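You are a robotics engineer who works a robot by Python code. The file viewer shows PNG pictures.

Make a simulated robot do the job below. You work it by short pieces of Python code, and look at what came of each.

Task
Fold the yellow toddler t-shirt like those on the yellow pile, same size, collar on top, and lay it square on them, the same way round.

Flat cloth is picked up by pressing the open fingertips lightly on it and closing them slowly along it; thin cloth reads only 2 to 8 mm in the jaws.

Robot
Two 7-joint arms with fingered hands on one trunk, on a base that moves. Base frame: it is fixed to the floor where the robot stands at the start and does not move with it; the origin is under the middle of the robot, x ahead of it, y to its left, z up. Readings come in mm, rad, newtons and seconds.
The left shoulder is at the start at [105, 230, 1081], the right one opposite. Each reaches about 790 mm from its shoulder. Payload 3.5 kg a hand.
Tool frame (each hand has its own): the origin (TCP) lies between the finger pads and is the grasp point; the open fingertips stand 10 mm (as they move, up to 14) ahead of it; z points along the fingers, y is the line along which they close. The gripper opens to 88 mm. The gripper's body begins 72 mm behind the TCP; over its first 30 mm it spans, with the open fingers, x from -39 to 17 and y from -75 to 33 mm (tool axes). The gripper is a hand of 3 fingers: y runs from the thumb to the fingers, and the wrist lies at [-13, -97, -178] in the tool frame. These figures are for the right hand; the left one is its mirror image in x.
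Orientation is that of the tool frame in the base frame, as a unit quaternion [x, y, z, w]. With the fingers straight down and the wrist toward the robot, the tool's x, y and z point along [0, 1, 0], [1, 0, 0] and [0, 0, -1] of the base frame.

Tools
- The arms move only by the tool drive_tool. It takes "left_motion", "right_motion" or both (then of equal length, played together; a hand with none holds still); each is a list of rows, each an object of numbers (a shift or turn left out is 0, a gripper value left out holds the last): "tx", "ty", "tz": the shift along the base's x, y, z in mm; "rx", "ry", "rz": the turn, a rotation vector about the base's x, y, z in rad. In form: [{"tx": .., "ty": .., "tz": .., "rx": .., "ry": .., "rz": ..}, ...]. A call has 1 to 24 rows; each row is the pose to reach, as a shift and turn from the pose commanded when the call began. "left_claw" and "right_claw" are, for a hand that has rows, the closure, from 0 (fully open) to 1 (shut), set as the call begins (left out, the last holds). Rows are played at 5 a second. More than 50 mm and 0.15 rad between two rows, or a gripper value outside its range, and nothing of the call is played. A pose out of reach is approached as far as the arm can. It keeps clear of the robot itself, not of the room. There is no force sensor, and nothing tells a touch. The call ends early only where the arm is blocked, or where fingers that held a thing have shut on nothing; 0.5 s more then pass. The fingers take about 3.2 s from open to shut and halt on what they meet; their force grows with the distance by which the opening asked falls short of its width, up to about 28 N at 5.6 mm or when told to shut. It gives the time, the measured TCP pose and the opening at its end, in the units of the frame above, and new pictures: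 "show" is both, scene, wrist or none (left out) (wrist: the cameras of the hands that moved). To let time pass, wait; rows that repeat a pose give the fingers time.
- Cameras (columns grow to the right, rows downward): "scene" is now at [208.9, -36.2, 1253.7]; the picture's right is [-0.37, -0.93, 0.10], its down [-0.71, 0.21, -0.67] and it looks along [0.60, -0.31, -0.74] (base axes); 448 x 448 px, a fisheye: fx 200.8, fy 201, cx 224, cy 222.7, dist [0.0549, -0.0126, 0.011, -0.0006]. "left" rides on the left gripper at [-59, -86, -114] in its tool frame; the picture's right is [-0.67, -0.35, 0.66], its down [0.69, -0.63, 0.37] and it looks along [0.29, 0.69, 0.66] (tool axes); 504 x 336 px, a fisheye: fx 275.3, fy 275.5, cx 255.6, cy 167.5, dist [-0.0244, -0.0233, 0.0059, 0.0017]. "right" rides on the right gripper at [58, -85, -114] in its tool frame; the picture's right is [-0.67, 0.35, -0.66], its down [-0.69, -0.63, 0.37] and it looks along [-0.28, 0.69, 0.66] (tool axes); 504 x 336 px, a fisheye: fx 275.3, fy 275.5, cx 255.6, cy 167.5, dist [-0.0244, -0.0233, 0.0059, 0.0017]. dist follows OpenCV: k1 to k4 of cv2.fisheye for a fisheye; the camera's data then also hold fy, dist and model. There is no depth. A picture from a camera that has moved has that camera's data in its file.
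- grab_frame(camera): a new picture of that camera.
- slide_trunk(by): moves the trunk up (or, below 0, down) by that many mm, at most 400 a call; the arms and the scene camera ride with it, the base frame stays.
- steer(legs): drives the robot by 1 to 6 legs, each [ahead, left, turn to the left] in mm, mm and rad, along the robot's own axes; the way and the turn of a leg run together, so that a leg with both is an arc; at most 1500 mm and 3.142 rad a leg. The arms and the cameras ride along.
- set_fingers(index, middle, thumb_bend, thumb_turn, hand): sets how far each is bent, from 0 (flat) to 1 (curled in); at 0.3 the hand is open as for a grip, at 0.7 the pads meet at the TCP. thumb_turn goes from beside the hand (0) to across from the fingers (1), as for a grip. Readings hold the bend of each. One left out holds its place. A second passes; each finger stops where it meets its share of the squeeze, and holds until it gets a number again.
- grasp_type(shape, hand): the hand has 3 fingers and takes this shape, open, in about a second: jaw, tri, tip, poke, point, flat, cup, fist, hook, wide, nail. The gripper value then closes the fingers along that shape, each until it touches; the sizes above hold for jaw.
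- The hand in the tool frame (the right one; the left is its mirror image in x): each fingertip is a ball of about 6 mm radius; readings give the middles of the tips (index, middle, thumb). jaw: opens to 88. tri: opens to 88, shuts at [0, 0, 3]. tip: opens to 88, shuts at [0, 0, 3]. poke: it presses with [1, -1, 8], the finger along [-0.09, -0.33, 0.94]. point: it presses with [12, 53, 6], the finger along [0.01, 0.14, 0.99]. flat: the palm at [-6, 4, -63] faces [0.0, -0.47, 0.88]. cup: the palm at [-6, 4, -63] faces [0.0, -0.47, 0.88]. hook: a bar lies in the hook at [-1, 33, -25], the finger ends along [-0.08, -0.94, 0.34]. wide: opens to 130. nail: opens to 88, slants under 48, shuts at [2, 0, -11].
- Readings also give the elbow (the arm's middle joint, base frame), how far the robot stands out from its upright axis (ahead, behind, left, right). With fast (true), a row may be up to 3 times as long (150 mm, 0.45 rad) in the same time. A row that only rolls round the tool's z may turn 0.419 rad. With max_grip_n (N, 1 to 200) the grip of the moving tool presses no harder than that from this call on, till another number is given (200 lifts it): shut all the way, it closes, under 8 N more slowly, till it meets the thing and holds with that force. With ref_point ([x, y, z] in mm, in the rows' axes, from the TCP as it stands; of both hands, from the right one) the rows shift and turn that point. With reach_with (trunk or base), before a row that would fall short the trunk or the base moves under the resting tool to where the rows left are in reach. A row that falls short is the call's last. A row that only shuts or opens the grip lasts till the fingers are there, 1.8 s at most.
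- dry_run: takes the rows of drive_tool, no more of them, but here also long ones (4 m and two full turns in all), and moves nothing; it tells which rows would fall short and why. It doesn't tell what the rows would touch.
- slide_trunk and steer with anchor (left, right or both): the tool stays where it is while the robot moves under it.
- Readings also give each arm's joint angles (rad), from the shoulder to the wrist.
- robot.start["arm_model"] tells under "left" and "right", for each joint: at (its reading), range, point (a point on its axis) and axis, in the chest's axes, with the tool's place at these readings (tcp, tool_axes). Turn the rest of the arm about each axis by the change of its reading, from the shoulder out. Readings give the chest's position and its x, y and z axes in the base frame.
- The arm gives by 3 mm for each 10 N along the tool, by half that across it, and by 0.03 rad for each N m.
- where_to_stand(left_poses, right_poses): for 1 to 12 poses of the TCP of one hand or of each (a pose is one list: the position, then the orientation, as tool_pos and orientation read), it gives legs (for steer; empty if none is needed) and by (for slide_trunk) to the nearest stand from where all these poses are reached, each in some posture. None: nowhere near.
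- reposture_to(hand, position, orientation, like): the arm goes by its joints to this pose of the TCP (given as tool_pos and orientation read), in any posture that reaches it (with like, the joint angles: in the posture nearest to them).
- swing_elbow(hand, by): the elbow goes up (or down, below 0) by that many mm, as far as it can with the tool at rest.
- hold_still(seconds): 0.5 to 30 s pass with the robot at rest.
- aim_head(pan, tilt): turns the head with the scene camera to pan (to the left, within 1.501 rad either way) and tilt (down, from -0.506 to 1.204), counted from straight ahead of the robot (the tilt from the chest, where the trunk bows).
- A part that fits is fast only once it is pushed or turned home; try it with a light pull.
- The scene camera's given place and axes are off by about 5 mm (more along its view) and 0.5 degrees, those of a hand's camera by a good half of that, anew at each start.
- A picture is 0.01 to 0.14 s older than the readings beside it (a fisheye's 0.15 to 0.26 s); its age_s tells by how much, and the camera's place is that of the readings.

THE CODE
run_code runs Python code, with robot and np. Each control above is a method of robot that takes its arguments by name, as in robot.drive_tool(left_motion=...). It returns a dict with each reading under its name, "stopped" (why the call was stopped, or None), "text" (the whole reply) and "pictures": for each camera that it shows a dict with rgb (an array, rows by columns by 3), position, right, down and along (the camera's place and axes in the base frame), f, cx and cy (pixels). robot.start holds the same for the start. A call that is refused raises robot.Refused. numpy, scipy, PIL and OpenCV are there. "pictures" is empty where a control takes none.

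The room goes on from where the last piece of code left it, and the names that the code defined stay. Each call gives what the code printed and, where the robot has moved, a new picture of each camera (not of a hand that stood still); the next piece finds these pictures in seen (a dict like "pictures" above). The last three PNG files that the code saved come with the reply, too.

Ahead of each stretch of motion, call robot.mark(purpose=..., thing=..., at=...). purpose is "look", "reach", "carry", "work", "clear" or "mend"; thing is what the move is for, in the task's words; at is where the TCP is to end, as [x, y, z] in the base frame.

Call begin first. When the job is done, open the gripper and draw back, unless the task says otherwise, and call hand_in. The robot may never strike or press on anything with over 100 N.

Request:
begin()

```text
The code runs in /workdir/runs/start0.
clock: 0.0
left_tool_pos: [458.8, 26.2, 1152.5]
left_orientation: [0.708, 0.707, 0.0, 0.0]
left_grip_width: 87.7
left_shape: jaw
left_bend: [0.3, 0.3, 0.3, 0.97]
left_fingertips: [[-5.1, 49.3, 1.8], [8.9, 50.1, 3.2], [0.3, -50.0, 1.1]]
left_joint angles: [2.498, 0.946, -1.361, 1.831, 2.334, -1.955, 2.073]
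left_elbow: [312.0, 320.0, 1282.0]
right_tool_pos: [403.9, -389.4, 1137.2]
right_orientation: [0.707, 0.707, -0.001, -0.001]
right_grip_width: 87.7
right_shape: jaw
right_bend: [0.3, 0.3, 0.3, 0.97]
right_fingertips: [[5.3, 49.4, 2.1], [-9.4, 49.8, 3.0], [-0.1, -49.8, 1.4]]
right_joint angles: [1.812, 2.105, -0.873, 2.037, 2.449, -1.785, 1.065]
right_elbow: [84.0, -516.0, 1173.0]
trunk travel left (down, up): [-143.0, 311.0]
robot x, y, heading: [-2.3, -0.8, 0.001]
stands out: [520.0, 240.0, 370.0, 590.0]
chest position: [49.5, -1.3, 1059.5]
chest axes: [[0.9669, 0.0003, -0.2552], [0.0, 1.0, 0.0012], [0.2552, -0.0012, 0.9669]]
head pan, tilt: [-0.389, 0.595]
at 0 s; pictures: scene, right, left
```

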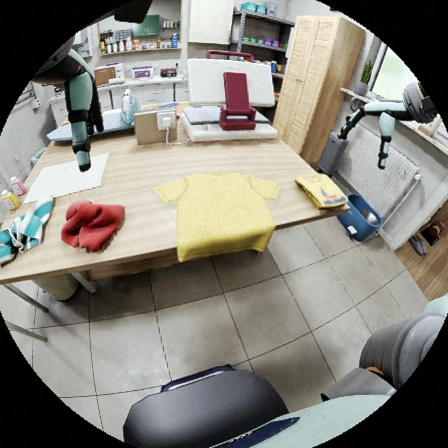

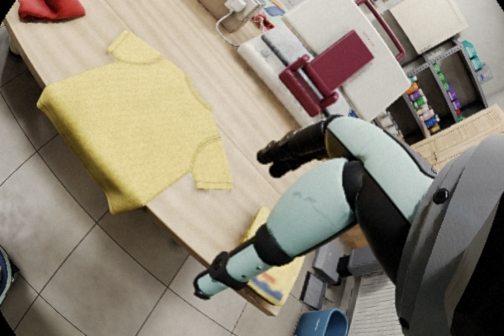

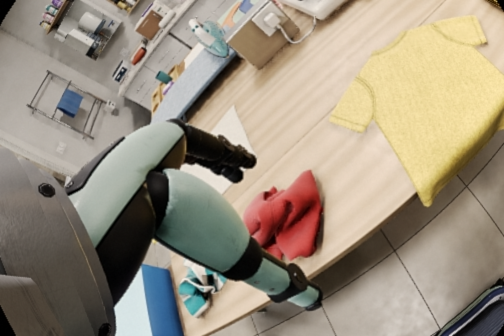

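```python
import cv2, json
from PIL import Image
print(robot.start.keys())
P=robot.start['pictures']
for k,v in P.items():
    print(k,{a:(b if a!='rgb' else b.shape) for a,b in v.items()})
print(robot.start['arm_model'])
def save(img,name,s=1,crop=None):
    if crop: img=img[crop[1]:crop[3],crop[0]:crop[2]]
    if s!=1: img=cv2.resize(img,None,fx=s,fy=s,interpolation=cv2.INTER_CUBIC)
    Image.fromarray(img).save(name)
save(P['scene']['rgb'],'s.png',5,(140,140,370,280))
save(P['right']['rgb'],'r.png',2.5)
save(P['left']['rgb'],'l.png',2.5)
print([m for m in dir(robot) if not m.startswith('_')])
```

```text
dict_keys(['stopped', 'text', 'clock', 'left_tool_pos', 'left_orientation', 'left_grip_width', 'left_shape', 'left_bend', 'left_fingertips', 'left_joint angles', 'left_elbow', 'right_tool_pos', 'right_orientation', 'right_grip_width', 'right_shape', 'right_bend', 'right_fingertips', 'right_joint angles', 'right_elbow', 'trunk travel left (down, up)', 'robot x, y, heading', 'stands out', 'chest position', 'chest axes', 'head pan, tilt', 'pictures', 'arm_model'])
scene {'position': array([ 208.9,  -36.2, 1253.7]), 'right': array([-0.3662, -0.9256,  0.0955]), 'down': array([-0.7127,  0.213 , -0.6683]), 'along': array([ 0.5983, -0.3128, -0.7377]), 'f': 200.8, 'cx': 224.0, 'cy': 222.7, 'fy': 201.0, 'dist': array([ 0.0549, -0.0126,  0.011 , -0.0006]), 'model': 'fisheye', 'age_s': 0.209, 'rgb': (448, 448, 3)}
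right {'position': array([ 319. , -330.6, 1252.5]), 'right': array([ 0.348 , -0.671 ,  0.6547]), 'down': array([-0.6314, -0.6841, -0.3654]), 'along': array([ 0.6931, -0.2862, -0.6617]), 'f': 275.3, 'cx': 255.6, 'cy': 167.5, 'fy': 275.5, 'dist': array([-0.0244, -0.0233,  0.0059,  0.0017]), 'model': 'fisheye', 'age_s': 0.235, 'rgb': (336, 504, 3)}
left {'position': array([ 373.9,  -32.3, 1267.1]), 'right': array([-0.3506, -0.6681, -0.6563]), 'down': array([-0.627 ,  0.688 , -0.3654]), 'along': array([ 0.6957,  0.2834, -0.6601]), 'f': 275.3, 'cx': 255.6, 'cy': 167.5, 'fy': 275.5, 'dist': array([-0.0244, -0.0233,  0.0059,  0.0017]), 'model': 'fisheye', 'age_s': 0.214, 'rgb': (336, 504, 3)}
{'left': {'at': [2.49757, 0.94649, -1.36118, 1.83015, 2.33281, -1.95477, 2.07293], 'range': [[-1.15192, 2.96706], [-0.40143, 2.56563], [-2.56563, 2.56563], [0.03491, 2.51327], [-2.86234, 2.86234], [-2.86234, 2.86234], [-3.00197, 3.00197]], 'point': [[36.5, 174.3, 0.4], [48.4, 231.2, 34.6], [91.5, 266.2, 105.8], [197.4, 321.3, 281.9], [217.3, 234.7, 318.1], [228.5, 42.2, 342.8], [271.8, 42.1, 308.9]], 'axis': [[0.0006, -0.9557, -0.2944], [-0.8016, -0.1765, 0.5713], [-0.4769, -0.3877, -0.7888], [0.8591, -0.0157, -0.5116], [-0.0575, 0.9903, -0.1269], [-0.861, 0.4179, -0.29], [-0.7874, 0.0022, 0.6164]], 'slides': [False, False, False, False, False, False, False], 'tcp': [367.9, 29.1, 196.0], 'tool_axes': [[0.0018, 1.0, -0.0013], [0.9662, -0.0014, 0.2579], [0.2579, -0.0017, -0.9662]]}, 'right': {'at': [1.81235, 2.10469, -0.87249, 2.0375, 2.448, -1.78617, 1.06517], 'range': [[-1.15192, 2.96706], [-0.40143, 2.56563], [-2.56563, 2.56563], [0.03491, 2.51327], [-2.86234, 2.86234], [-2.86234, 2.86234], [-3.00197, 3.00197]], 'point': [[36.4, -171.7, 0.8], [55.7, -231.8, 24.5], [35.2, -317.2, 45.7], [4.0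, -514.5, 118.9], [61.1, -493.5, 193.1], [179.3, -398.9, 315.0], [222.6, -399.0, 281.0]], 'axis': [[-0.0012, -0.955, 0.2967], [0.2421, -0.2881, -0.9265], [-0.226, -0.9454, 0.2349], [-0.7921, 0.3188, 0.5206], [0.6081, 0.4864, 0.6274], [0.8611, -0.4193, 0.2877], [0.7864, -0.0017, -0.6177]], 'slides': [False, False, False, False, False, False, False], 'tcp': [318.6, -386.6, 167.9], 'tool_axes': [[0.0006, 1.0, -0.002], [0.9666, 0.0, 0.2563], [0.2563, -0.0021, -0.9666]]}}
['Refused', 'start']
at 0 s; pictures: s.png, r.png, l.png
```

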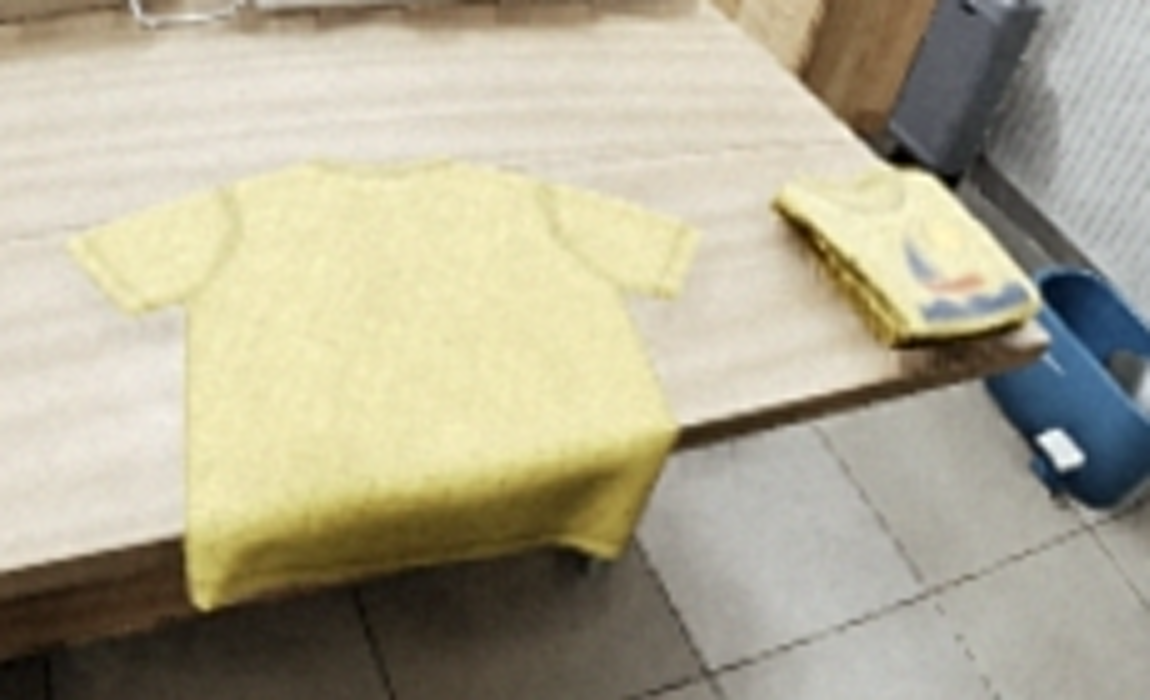

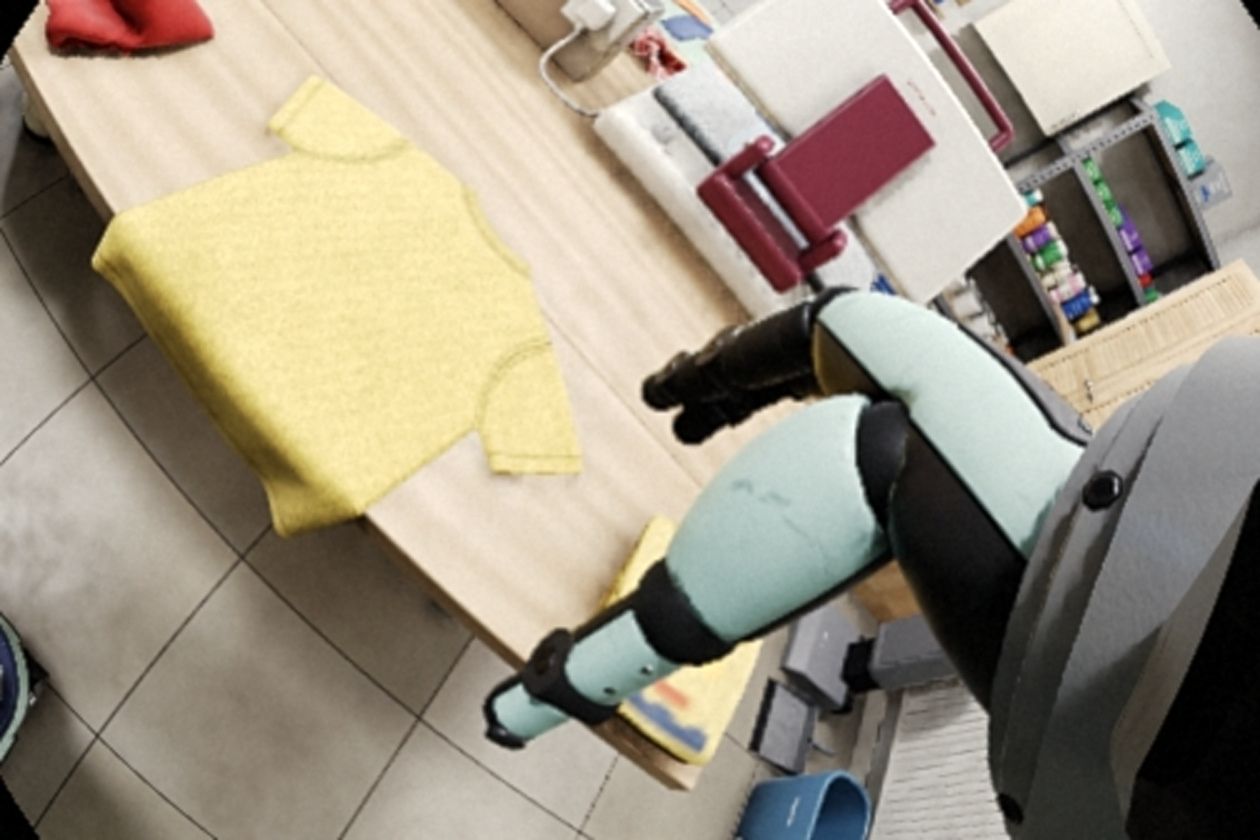

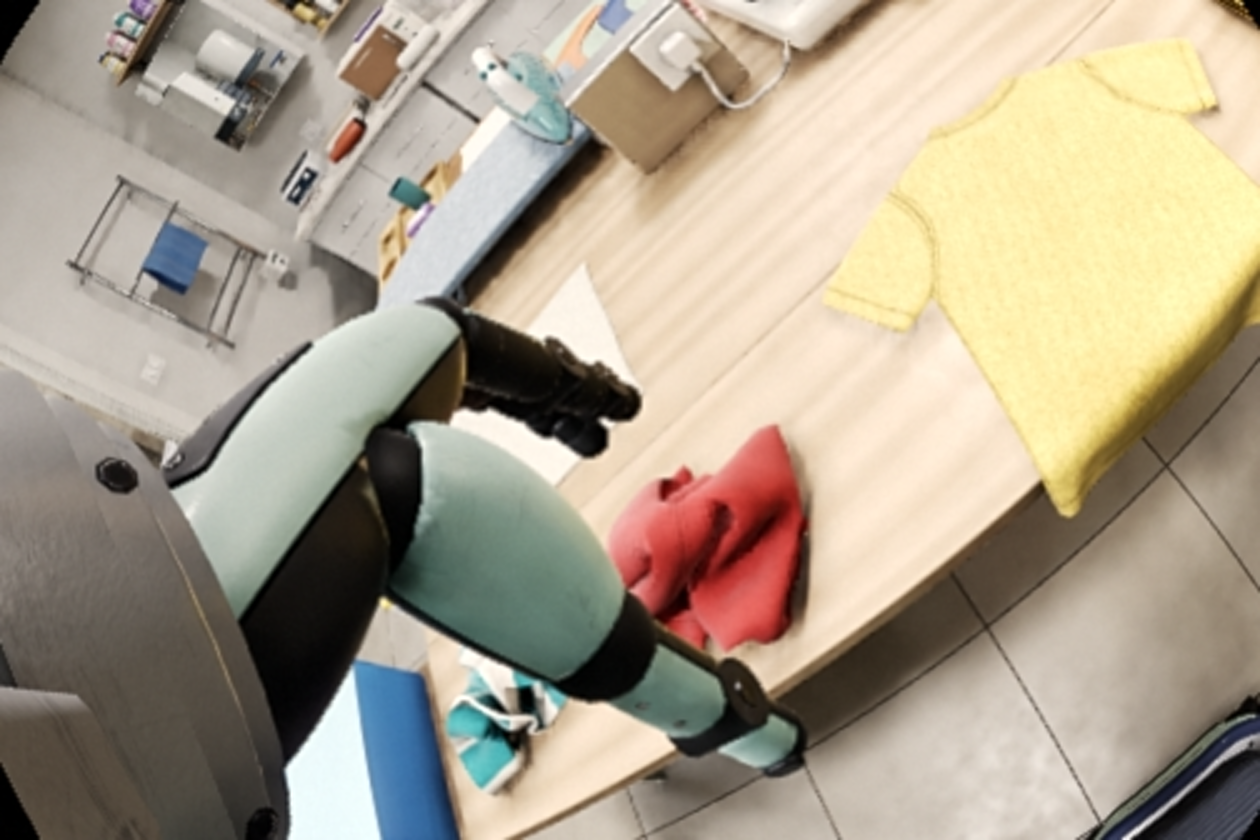

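```python
from scipy.spatial.transform import Rotation as Rot
from scipy.optimize import least_squares
def ray(c,u,v):
    x=(u-c['cx'])/c['f']; y=(v-c['cy'])/c['fy']
    rd=np.hypot(x,y); k=c['dist']; th=rd
    for _ in range(30):
        g=th*(1+k[0]*th**2+k[1]*th**4+k[2]*th**6+k[3]*th**8)-rd
        dg=1+3*k[0]*th**2+5*k[1]*th**4+7*k[2]*th**6+9*k[3]*th**8
        th-=g/dg
    s=np.sin(th)/max(rd,1e-9)
    d=x*s*np.array(c['right'])+y*s*np.array(c['down'])+np.cos(th)*np.array(c['along'])
    return np.array(c['position'],float),d/np.linalg.norm(d)
def proj(c,X):
    X=np.asarray(X,float); D=X-np.array(c['position'])
    x=D@np.array(c['right']); y=D@np.array(c['down']); z=D@np.array(c['along'])
    r=np.hypot(x,y); th=np.arctan2(r,z); k=c['dist']
    rd=th*(1+k[0]*th**2+k[1]*th**4+k[2]*th**6+k[3]*th**8)
    s=rd/np.maximum(r,1e-9)
    return np.stack([c['cx']+c['f']*x*s,c['cy']+c['fy']*y*s],-1)
def onz(c,u,v,z):
    o,d=ray(c,u,v); return o+d*(z-o[2])/d[2]
def tri(obs):
    A=np.zeros((3,3));b=np.zeros(3);R=[]
    for c,u,v in obs:
        o,d=ray(c,u,v);M=np.eye(3)-np.outer(d,d);A+=M;b+=M@o;R.append((o,M))
    X=np.linalg.solve(A,b)
    return X.round(1),[round(float(np.linalg.norm(M@(X-o))),1) for o,M in R]
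S,Rr,L=P['scene'],P['right'],P['left']
sc=lambda u,v:(S,140+(u+.5)/5-.5,140+(v+.5)/5-.5)
rc=lambda u,v:(Rr,(u+.5)/2.5-.5,(v+.5)/2.5-.5)
lc=lambda u,v:(L,(u+.5)/2.5-.5,(v+.5)/2.5-.5)
pts={'Lsl_out':[sc(68,243),rc(313,75),lc(823,298)],
'Lsl_in':[sc(128,313),rc(269,127),lc(907,332)],
'Rsl_out':[sc(699,233),rc(581,470),lc(1186,38)],
'Rsl_in':[sc(676,298),rc(492,473),lc(1218,108)],
'Lpit':[sc(187,301),rc(297,151),lc(934,297)],
'Rpit':[sc(626,290),rc(478,428),lc(1186,114)],
'Lneck':[sc(312,162),rc(466,186),lc(931,135)],
'Rneck':[sc(451,159),rc(529,268),lc(1014,78)],
'Lhem':[sc(203,610),rc(93,263),lc(1070,517)],
'Rhem':[sc(620,558),rc(280,535)],
'Ledge':[sc(186,535),rc(112,217),lc(1042,478)],
'Redge':[sc(680,428),rc(364,512)],
'corner':[sc(1049,338),rc(697,778)],
}
for k,v in pts.items(): print(k,tri(v))
```

```text
Lsl_out (array([796.9, -45.8, 807.5]), [2.9, 0.6, 2.8])
Lsl_in (array([711.3, -75.8, 803.9]), [3.9, 1.6, 3.6])
Rsl_out (array([ 680.4, -495.3,  816. ]), [2.7, 1.1, 2.0])
Rsl_in (array([ 614.7, -431.7,  815.7]), [3.1, 1.1, 3.6])
Lpit (array([ 715.2, -114.4,  803.5]), [1.3, 1.6, 2.0])
Rpit (array([ 635.5, -402.1,  815.6]), [2.7, 2.4, 1.5])
Lneck (array([ 839.3, -240.3,  810.9]), [1.9, 1.5, 1.2])
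Rneck (array([ 807.5, -343.1,  818.7]), [0.6, 1.8, 2.1])
Lhem (array([515. , -72.2, 754.7]), [3.9, 4.8, 1.4])
Rhem (array([ 490. , -341.6,  720.5]), [4.6, 4.6])
Ledge (array([536. , -71.6, 800.2]), [3.2, 2.3, 1.9])
Redge (array([ 515.5, -374.5,  812. ]), [3.9, 3.9])
corner (array([ 499.3, -724.2,  824.9]), [8.3, 8.3])
at 0 s; pictures: none, as the robot has not moved
```

```python
def top(c,z,x0=420,x1=950,y0=-850,y1=50,s=1.5,grid=True,step=50):
    xs=x1-(np.arange(int((x1-x0)*s))+.5)/s; ys=y1-(np.arange(int((y1-y0)*s))+.5)/s
    X,Y=np.meshgrid(xs,ys,indexing='ij')
    uv=proj(c,np.stack([X,Y,np.full_like(X,z)],-1)).astype(np.float32)
    im=cv2.remap(c['rgb'],uv[...,0],uv[...,1],cv2.INTER_CUBIC)
    if grid:
        ov=im.copy()
        for x in range(int(np.ceil(x0/step))*step,int(x1)+1,step):
            r=int(round((x1-x)*s-.5));cv2.line(ov,(0,r),(im.shape[1],r),(0,0,255),1)
        for y in range(int(np.ceil(y0/step))*step,int(y1)+1,step):
            r=int(round((y1-y)*s-.5));cv2.line(ov,(r,0),(r,im.shape[0]),(0,0,255),1)
        im=cv2.addWeighted(im,.75,ov,.25,0)
        for x in range(int(np.ceil(x0/step))*step,int(x1)+1,step):
            r=int(round((x1-x)*s-.5));cv2.putText(im,str(x),(2,r-2),0,.4,(0,0,200),1)
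        for y in range(int(np.ceil(y0/step))*step,int(y1)+1,step):
            r=int(round((y1-y)*s-.5));cv2.putText(im,str(y),(r+2,12),0,.4,(0,0,200),1)
    return im
for k in P: save(top(P[k],810),'t_'+k+'.png')
```

```text
at 0 s; pictures: t_scene.png, t_right.png, t_left.png
```

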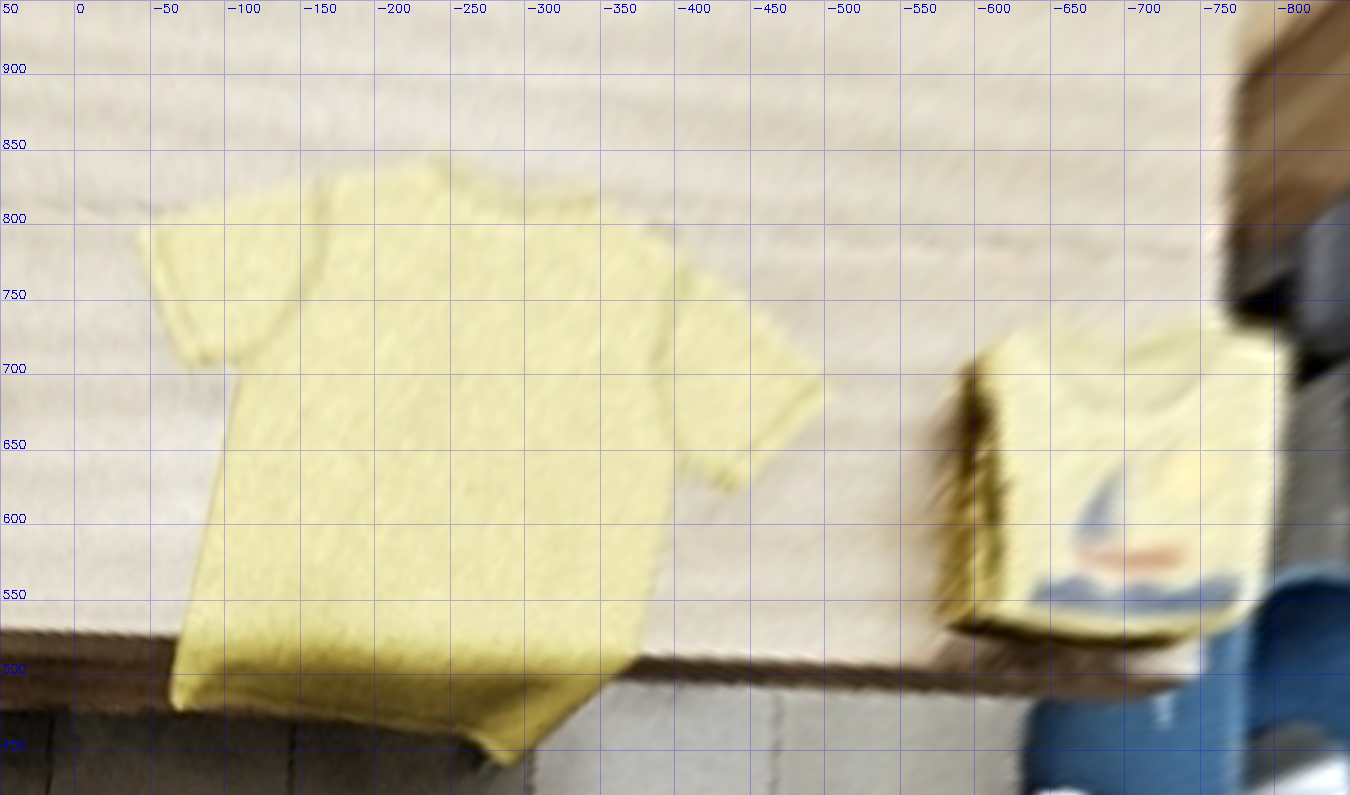

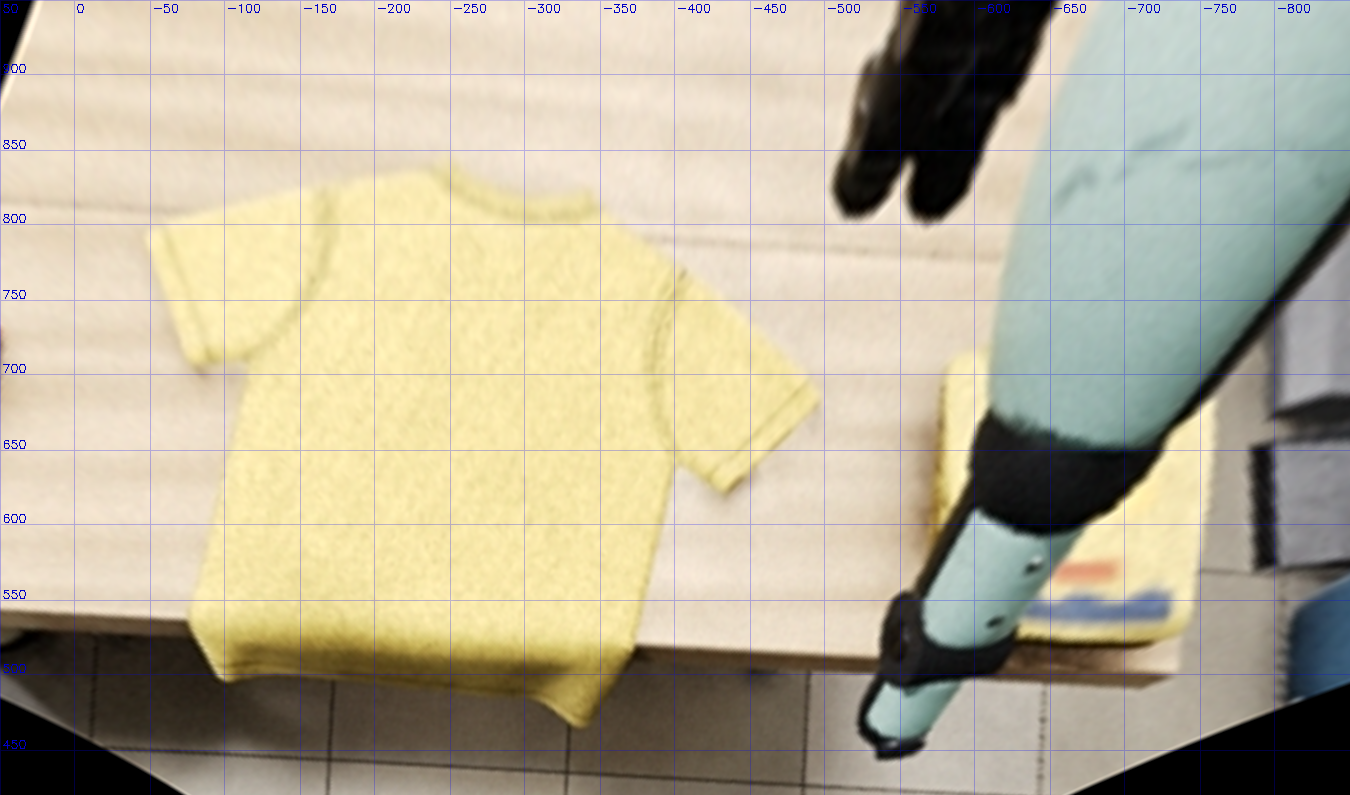

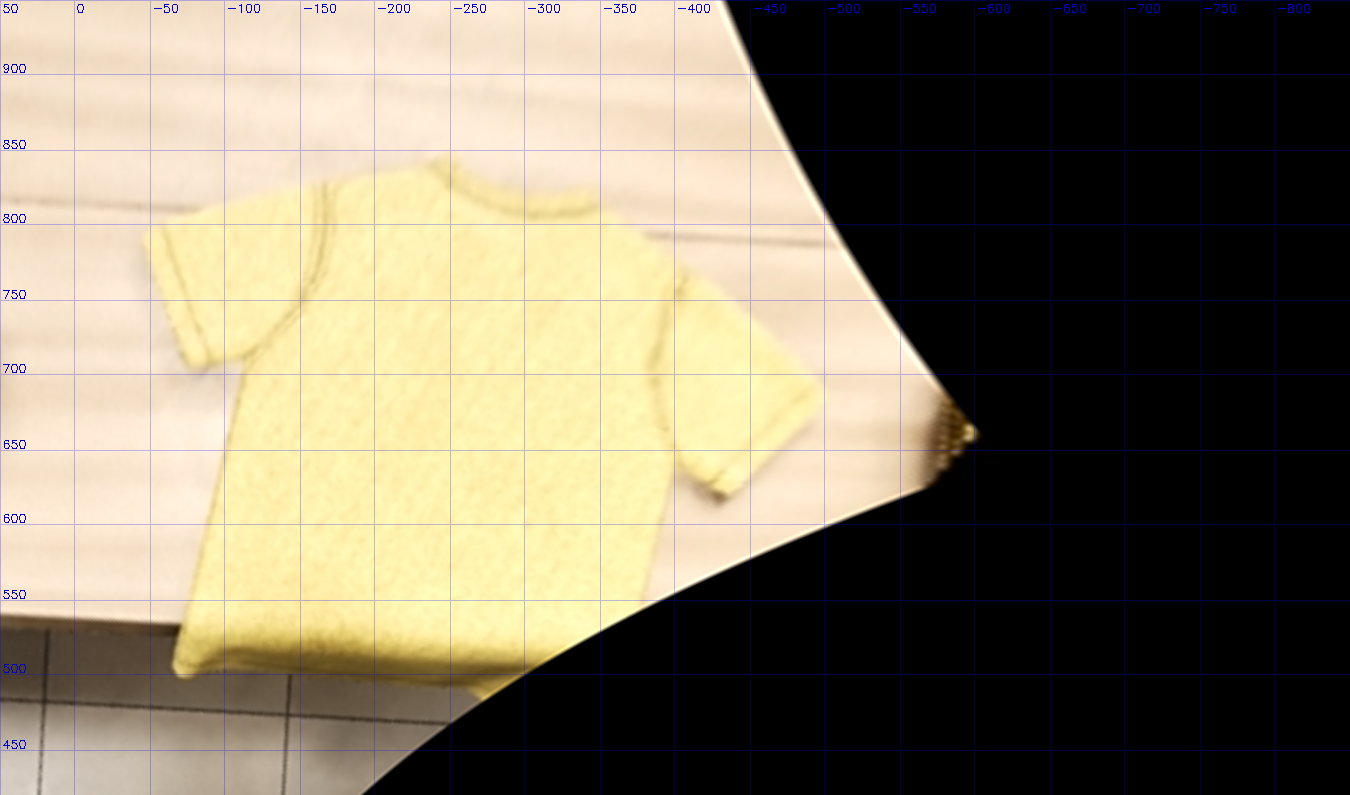

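```python
import time
save(top(P['right'],810,x0=400,x1=1300,y0=-900,y1=400,s=1,step=100),'a.png')
save(top(P['scene'],810,x0=400,x1=1300,y0=-900,y1=400,s=1,step=100),'b.png')
save(P['scene']['rgb'],'c.png',2.5)
AM=robot.start['arm_model']
def fk(h,q):
    m=AM[h];R=np.eye(3);t=np.zeros(3);pts=[]
    for i in range(7):
        p=np.array(m['point'][i]);a=np.array(m['axis'][i]);a=a/np.linalg.norm(a)
        pts.append(R@p+t)
        Ri=Rot.from_rotvec(a*(q[i]-m['at'][i])).as_matrix()
        t=t+R@(p-Ri@p);R=R@Ri
    return R@np.array(m['tcp'])+t, R@np.array(m['tool_axes']).T, np.array(pts)
C0=np.array(robot.start['chest position']);CA=np.array(robot.start['chest axes']).T
for h in ['left','right']:
    p,R,pts_=fk(h,AM[h]['at']);print(C0+CA@p,(CA@R).round(2),(C0+pts_@CA.T).round())
for n,(u,v) in {'basefront':(200,372),'basefrontR':(232,368),'basefrontL':(162,388)}.items():
    print(n,[onz(S,u,v,z).round() for z in (100,250,400)])
```

```text
[ 455.24171   27.67517 1155.15924] [[ 0.  1.  0.]
 [ 1. -0. -0.]
 [-0.  0. -1.]] [[  85.  173. 1051.]
 [ 105.  230. 1081.]
 [ 165.  265. 1139.]
 [ 312.  320. 1282.]
 [ 341.  233. 1312.]
 [ 358.   41. 1333.]
 [ 391.   41. 1289.]]
[ 400.40242 -388.0059  1140.07187] [[ 0.  1.  0.]
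 [ 1. -0. -0.]
 [-0.  0. -1.]] [[  85. -173. 1051.]
 [ 110. -233. 1069.]
 [  95. -319. 1094.]
 [  84. -516. 1173.]
 [ 158. -495. 1230.]
 [ 303. -401. 1318.]
 [ 336. -401. 1274.]]
basefront [array([224., -29., 100.]), array([222., -30., 250.]), array([220., -31., 400.])]
basefrontR [array([ 186., -191.,  100.]), array([ 189., -171.,  250.]), array([ 192., -151.,  400.])]
basefrontL [array([200., 182., 100.]), array([201., 154., 250.]), array([202., 126., 400.])]
at 0 s; pictures: a.png, b.png, c.png
```

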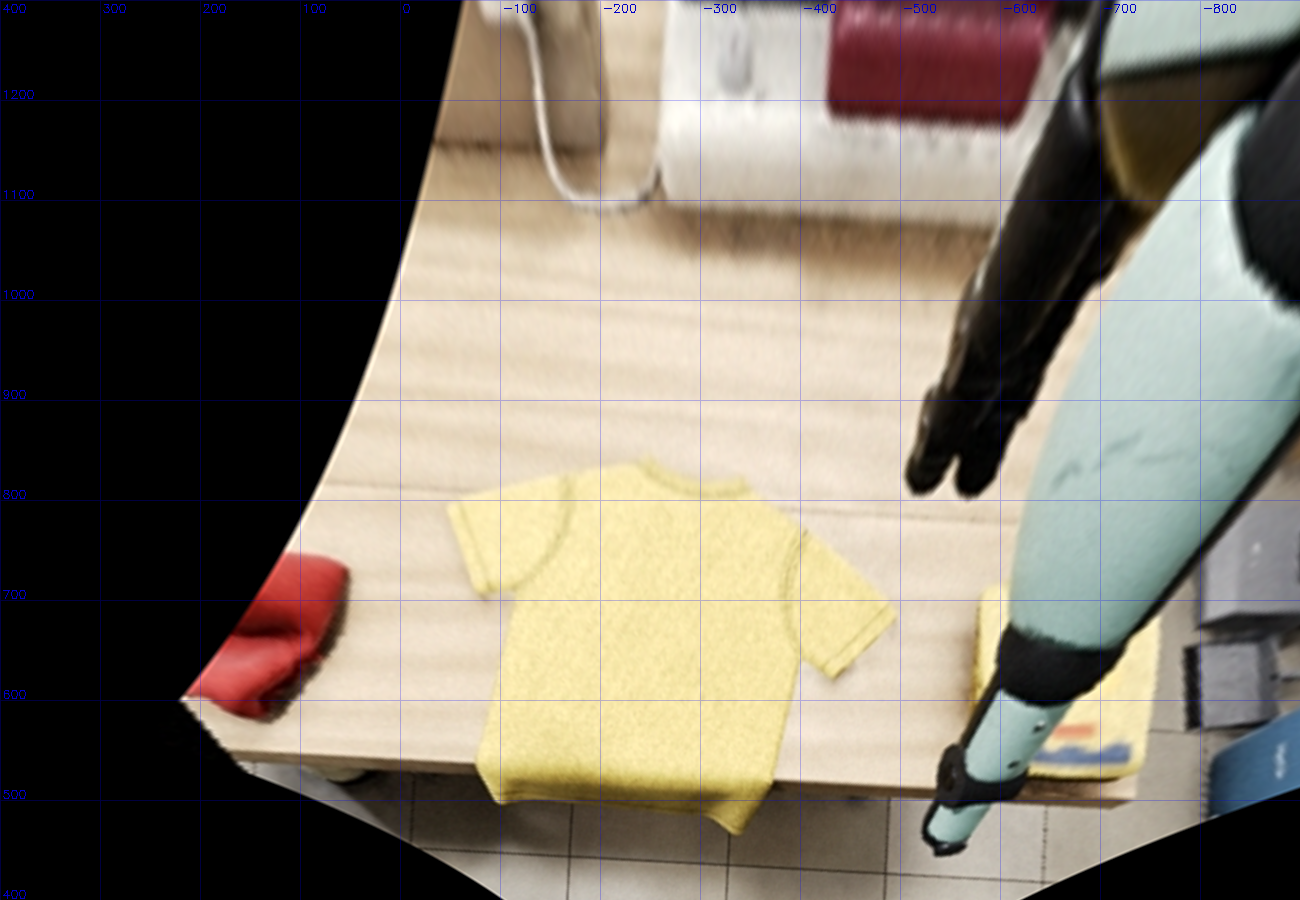

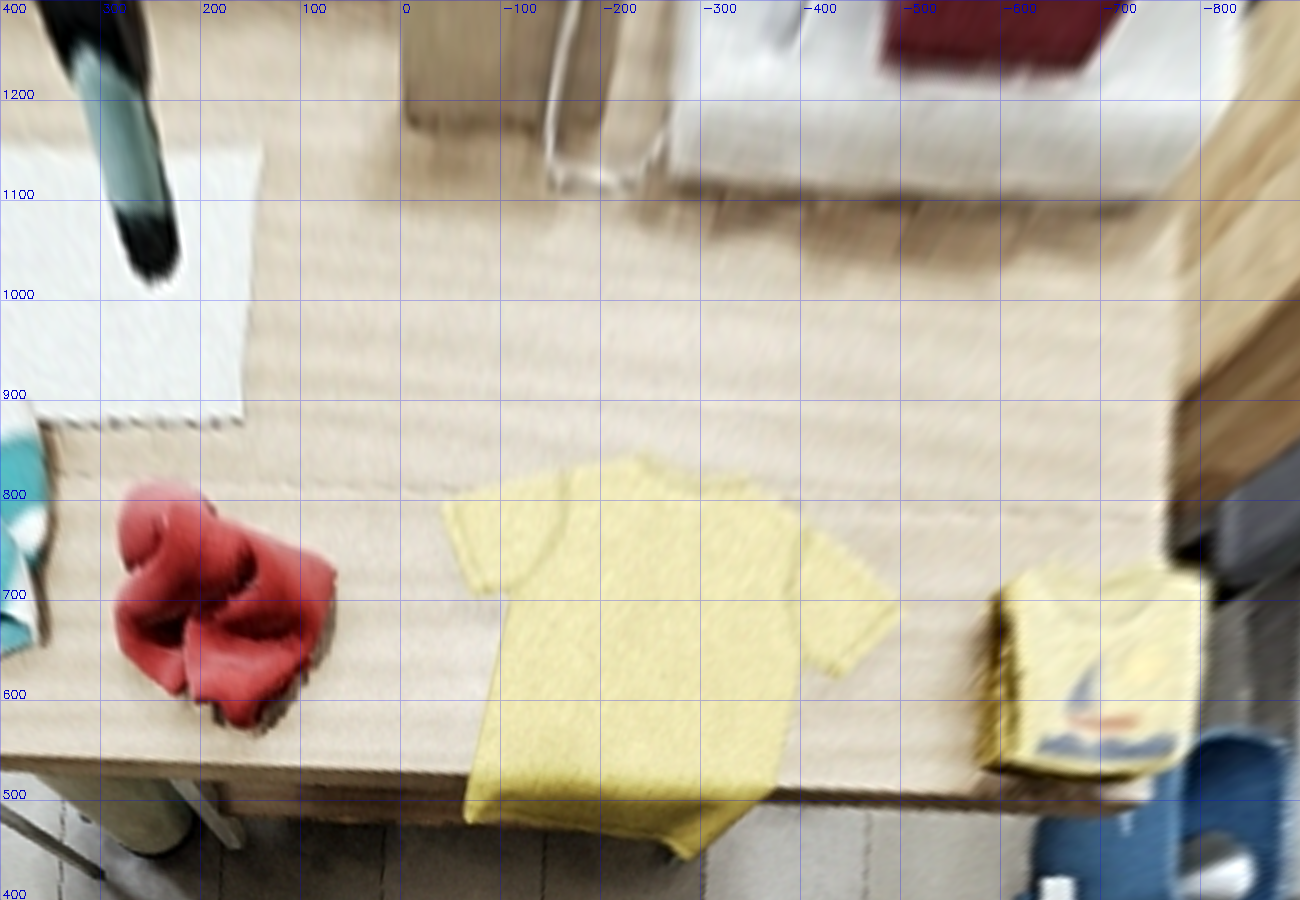

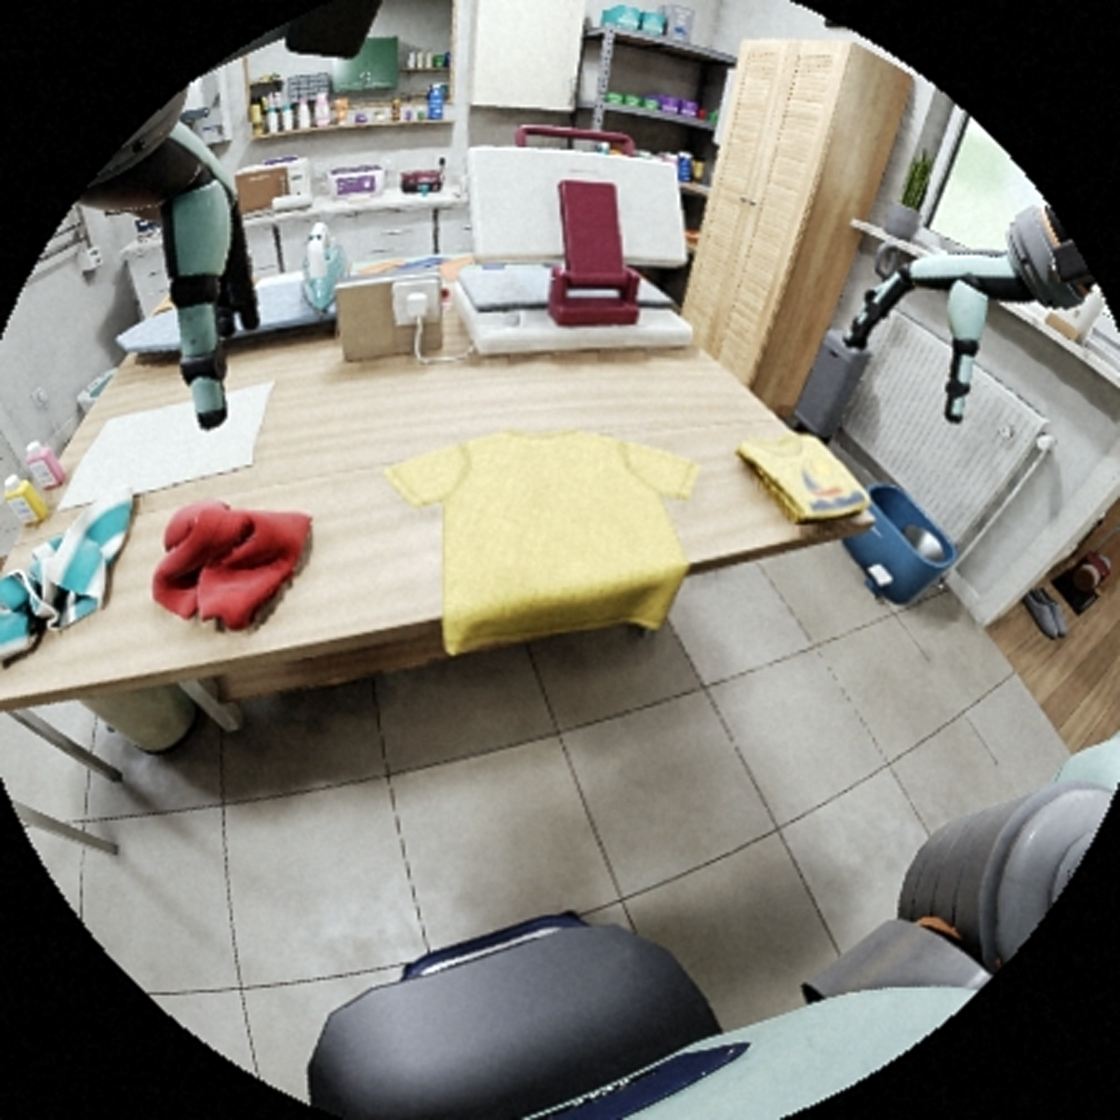

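```python
def Rdown(a_deg,tilt=0,side=0):
    # a: direction (base angle) from TCP toward thumb/wrist; tilt>0 leans the hand back toward the wrist side
    a=np.radians(a_deg); y=-np.array([np.cos(a),np.sin(a),0]); z=np.array([0,0,-1.]); x=np.cross(y,z)
    R=np.stack([x,y,z],1)
    return R@Rot.from_euler('x',-tilt,degrees=True).as_matrix()@Rot.from_euler('y',side,degrees=True).as_matrix()
def ik(h,p,R,q0,C=C0,A=CA,w=0.02):
    m=AM[h];rg=np.array(m['range'])
    pc=A.T@(np.array(p,float)-C);Rc=A.T@R
    q0=np.clip(q0,rg[:,0]+.031,rg[:,1]-.031)
    def f(q):
        pp,RR,_=fk(h,q)
        return np.r_[(pp-pc),300*Rot.from_matrix(RR@Rc.T).as_rotvec(),w*(q-q0)]
    r=least_squares(f,q0,bounds=(rg[:,0]+.03,rg[:,1]-.03),max_nfev=40)
    pts=C+fk(h,r.x)[2]@A.T
    return r.x,np.linalg.norm(r.fun[:6]),pts
t0=time.time()
q0=np.array(AM['right']['at'])
for (x,y) in [(350,-150),(350,0),(350,150),(500,-150),(500,0),(650,-200),(650,0),(650,100),(730,-100),(730,0)]:
    s=''
    for sgn in (1,-1):
        q=q0.copy();out=[]
        for a in (range(210,391,30) if sgn>0 else range(180,59,-30)):
            q,e,pts_=ik('right',[x,y,820],Rdown(a),q)
            out.append(f"{a}:{'ok' if e<1 else int(e)}/{int(pts_[3,2])}")
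        s=(' '.join(out) if sgn>0 else ' '.join(out[::-1])+' '+s)
    print(x,y,s)
print(time.time()-t0)
```

```text
350 -150 60:134/773 90:67/774 120:12/775 150:21/774 180:51/773 210:48/755 240:16/772 270:ok/797 300:ok/841 330:ok/899 360:ok/965 390:ok/1021
350 0 60:157/1265 90:66/1262 120:ok/1260 150:9/1275 180:10/1130 210:ok/968 240:ok/997 270:ok/1022 300:ok/1027 330:ok/1036 360:ok/1061 390:ok/1084
350 150 60:232/1225 90:134/1217 120:23/1201 150:ok/1207 180:ok/1107 210:ok/1020 240:ok/1032 270:ok/1064 300:ok/1077 330:ok/1061 360:ok/1054 390:3/1003
500 -150 60:95/1203 90:21/1228 120:ok/1246 150:ok/950 180:ok/1036 210:ok/1067 240:ok/1086 270:ok/1071 300:ok/1062 330:ok/1060 360:11/1034 390:6/1084
500 0 60:147/1213 90:37/1199 120:ok/1203 150:ok/1070 180:ok/1018 210:ok/1057 240:ok/1087 270:ok/1106 300:ok/1070 330:ok/1056 360:1/999 390:21/1029
650 -200 60:4/1034 90:ok/922 120:ok/903 150:ok/967 180:ok/1030 210:ok/1040 240:ok/1030 270:ok/1025 300:13/1032 330:37/1035 360:44/1036 390:32/1035
650 0 60:73/1055 90:30/1035 120:ok/985 150:ok/987 180:ok/1031 210:ok/1026 240:ok/1033 270:ok/1024 300:28/1034 330:62/1038 360:81/1041 390:82/1042
650 100 60:123/1071 90:78/1039 120:38/1034 150:ok/1032 180:ok/1053 210:ok/1047 240:ok/1040 270:13/1032 300:54/1035 330:91/1040 360:116/1044 390:122/1046
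730 -100 60:90/1042 90:52/1035 120:11/1032 150:ok/1011 180:ok/1029 210:ok/1043 240:ok/1028 270:39/1033 300:79/1037 330:109/1042 360:122/1044 390:115/1043
730 0 60:141/1024 90:87/1037 120:46/1034 150:8/1032 180:ok/1036 210:ok/1038 240:12/1031 270:51/1033 300:92/1037 330:125/1043 360:144/1046 390:142/1046
6.253306150436401
at 0 s; pictures: none, as the robot has not moved
```

```python
def pose(p,R): return [float(v) for v in list(p)+list(Rot.from_matrix(R).as_quat())]
Lp=[pose([640,-145,820],Rdown(167)),pose([830,-280,820],Rdown(90)),pose([600,-100,820],Rdown(180)),pose([860,-100,820],Rdown(180))]
Rp=[pose([615,-345,820],Rdown(347)),pose([630,-280,820],Rdown(270)),pose([545,-370,820],Rdown(180)),pose([920,-370,820],Rdown(180))]
r=robot.where_to_stand(left_poses=Lp,right_poses=Rp);print(r['text'])
r=robot.where_to_stand(left_poses=Lp[:3],right_poses=Rp[:3]);print(r['text'])
r=robot.where_to_stand(left_poses=Lp[3:],right_poses=Rp[3:]);print(r['text'])
```

```text
legs: [[300.0, 75.0, 0.0], [0.0, 0.0, -0.524]]
by: -100.0
legs: [[300.0, 75.0, 0.0], [0.0, 0.0, -0.524]]
by: -100.0
legs: [[225.0, -75.0, 0.0]]
by: -100.0
at 0 s; pictures: scene
```

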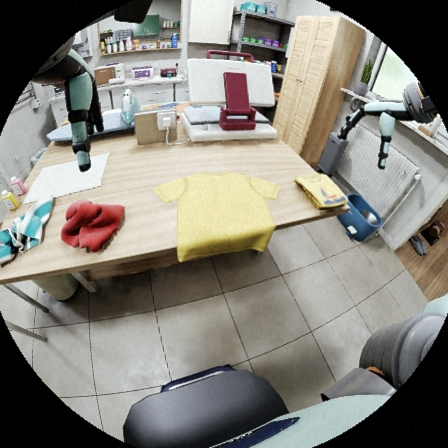

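```python
rng=np.random.default_rng(0)
def ikm(h,p,R,C,A=CA,n=8):
    rg=np.array(AM[h]['range']);sol=[]
    for i in range(n):
        q0=np.array(AM[h]['at']) if i==0 else np.array([1.8,1.5,-1,1.6,2.3,-1.6,1.3])+rng.normal(0,1,7)*[.5,.5,.7,.3,1.5,1.2,1.5]
        q,e,pts_=ik(h,p,R,q0,C,A,w=0.01)
        if e<1: sol.append((q,pts_))
    return sol
for base in [(130,-240,0),(170,-240,0),(170,-240,80)]:
    C=C0+np.array(base)
    print(base)
    for h,PP in (('left',Lp),('right',Rp)):
        for p in PP:
            s=ikm(h,p[:3],Rot.from_quat(p[3:]).as_matrix(),C)
            print('  ',h,p[:3],sorted(int(x[1][3,2]) for x in s))
```

```text
(130, -240, 0)
   left [640.0, -145.0, 820.0] [821, 826, 987, 1058, 1059, 1066, 1095, 1097]
   left [830.0, -280.0, 820.0] []
   left [600.0, -100.0, 820.0] [806, 830, 905, 968, 1002, 1019, 1025, 1071]
   left [860.0, -100.0, 820.0] [956, 958, 962, 1015, 1018, 1056, 1062, 1076]
   right [615.0, -345.0, 820.0] [1000, 1035]
   right [630.0, -280.0, 820.0] [944, 1029, 1048, 1060, 1068, 1071, 1204]
   right [545.0, -370.0, 820.0] [812, 847, 847, 847, 847, 847, 1262, 1262]
   right [920.0, -370.0, 820.0] []
(170, -240, 0)
   left [640.0, -145.0, 820.0] [815, 899, 899, 942, 1001, 1066, 1087, 1089]
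   left [830.0, -280.0, 820.0] []
   left [600.0, -100.0, 820.0] [900, 945, 951, 984, 1008, 1059, 1071, 1176]
   left [860.0, -100.0, 820.0] [912, 939, 957, 1012, 1029, 1033, 1074, 1155]
   right [615.0, -345.0, 820.0] [1004, 1009, 1018, 1082]
   right [630.0, -280.0, 820.0] [871, 978, 1016, 1017, 1038, 1057, 1099, 1119]
   right [545.0, -370.0, 820.0] []
   right [920.0, -370.0, 820.0] [1005, 1032, 1039, 1047, 1050, 1057]
(170, -240, 80)
   left [640.0, -145.0, 820.0] [902, 947, 1040, 1044, 1046, 1057, 1081, 1146]
   left [830.0, -280.0, 820.0] []
   left [600.0, -100.0, 820.0] [846, 858, 961, 1007, 1034, 1047, 1085, 1091]
   left [860.0, -100.0, 820.0] [928, 1018, 1025, 1036, 1047, 1061, 1114, 1201]
   right [615.0, -345.0, 820.0] [1070, 1113]
   right [630.0, -280.0, 820.0] [861, 1055, 1064, 1077, 1088, 1096, 1121, 1163]
   right [545.0, -370.0, 820.0] [836, 918, 918, 918, 918, 918, 918]
   right [920.0, -370.0, 820.0] [1008, 1052, 1060, 1069, 1069, 1080, 1080, 1090]
at 0 s; pictures: none, as the robot has not moved
```

```python
robot.mark(purpose="reach",thing="yellow toddler t-shirt",at=[640,-215,1152])
r=robot.steer(legs=[[180,-240,0]]);print(r['text'])
st=r
P1={k:robot.grab_frame(camera=k)['pictures'][k] for k in ['scene','left','right']}
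for k in P1: save(top(P1[k],810),'t_'+k+'.png')
```

```text
clock: 2.5
left_tool_pos: [636.9, -216.1, 1151.8]
left_orientation: [0.708, 0.706, 0.0, -0.002]
left_grip_width: 87.7
left_shape: jaw
left_bend: [0.3, 0.3, 0.3, 0.97]
left_fingertips: [[-5.1, 49.3, 1.8], [8.9, 50.1, 3.2], [0.3, -50.0, 1.1]]
left_joint angles: [2.498, 0.944, -1.361, 1.827, 2.334, -1.955, 2.072]
left_elbow: [489.0, 77.9, 1282.0]
right_tool_pos: [581.3, -631.6, 1136.2]
right_orientation: [0.708, 0.706, -0.001, -0.003]
right_grip_width: 87.7
right_shape: jaw
right_bend: [0.3, 0.3, 0.3, 0.97]
right_fingertips: [[5.3, 49.4, 2.1], [-9.4, 49.8, 3.0], [-0.1, -49.8, 1.4]]
right_joint angles: [1.812, 2.103, -0.873, 2.035, 2.449, -1.787, 1.065]
right_elbow: [260.0, -756.0, 1173.0]
trunk travel left (down, up): [-143.0, 311.0]
robot x, y, heading: [174.7, -240.0, -0.005]
stands out: [520.0, 260.0, 370.0, 590.0]
chest position: [227.0, -242.8, 1059.4]
chest axes: [[0.9666, -0.0007, -0.2562], [0.0014, 1.0, 0.0023], [0.2562, -0.0026, 0.9666]]
head pan, tilt: [-0.389, 0.595]
at 2 s; pictures: scene, right, left, t_scene.png, t_left.png, t_right.png
```

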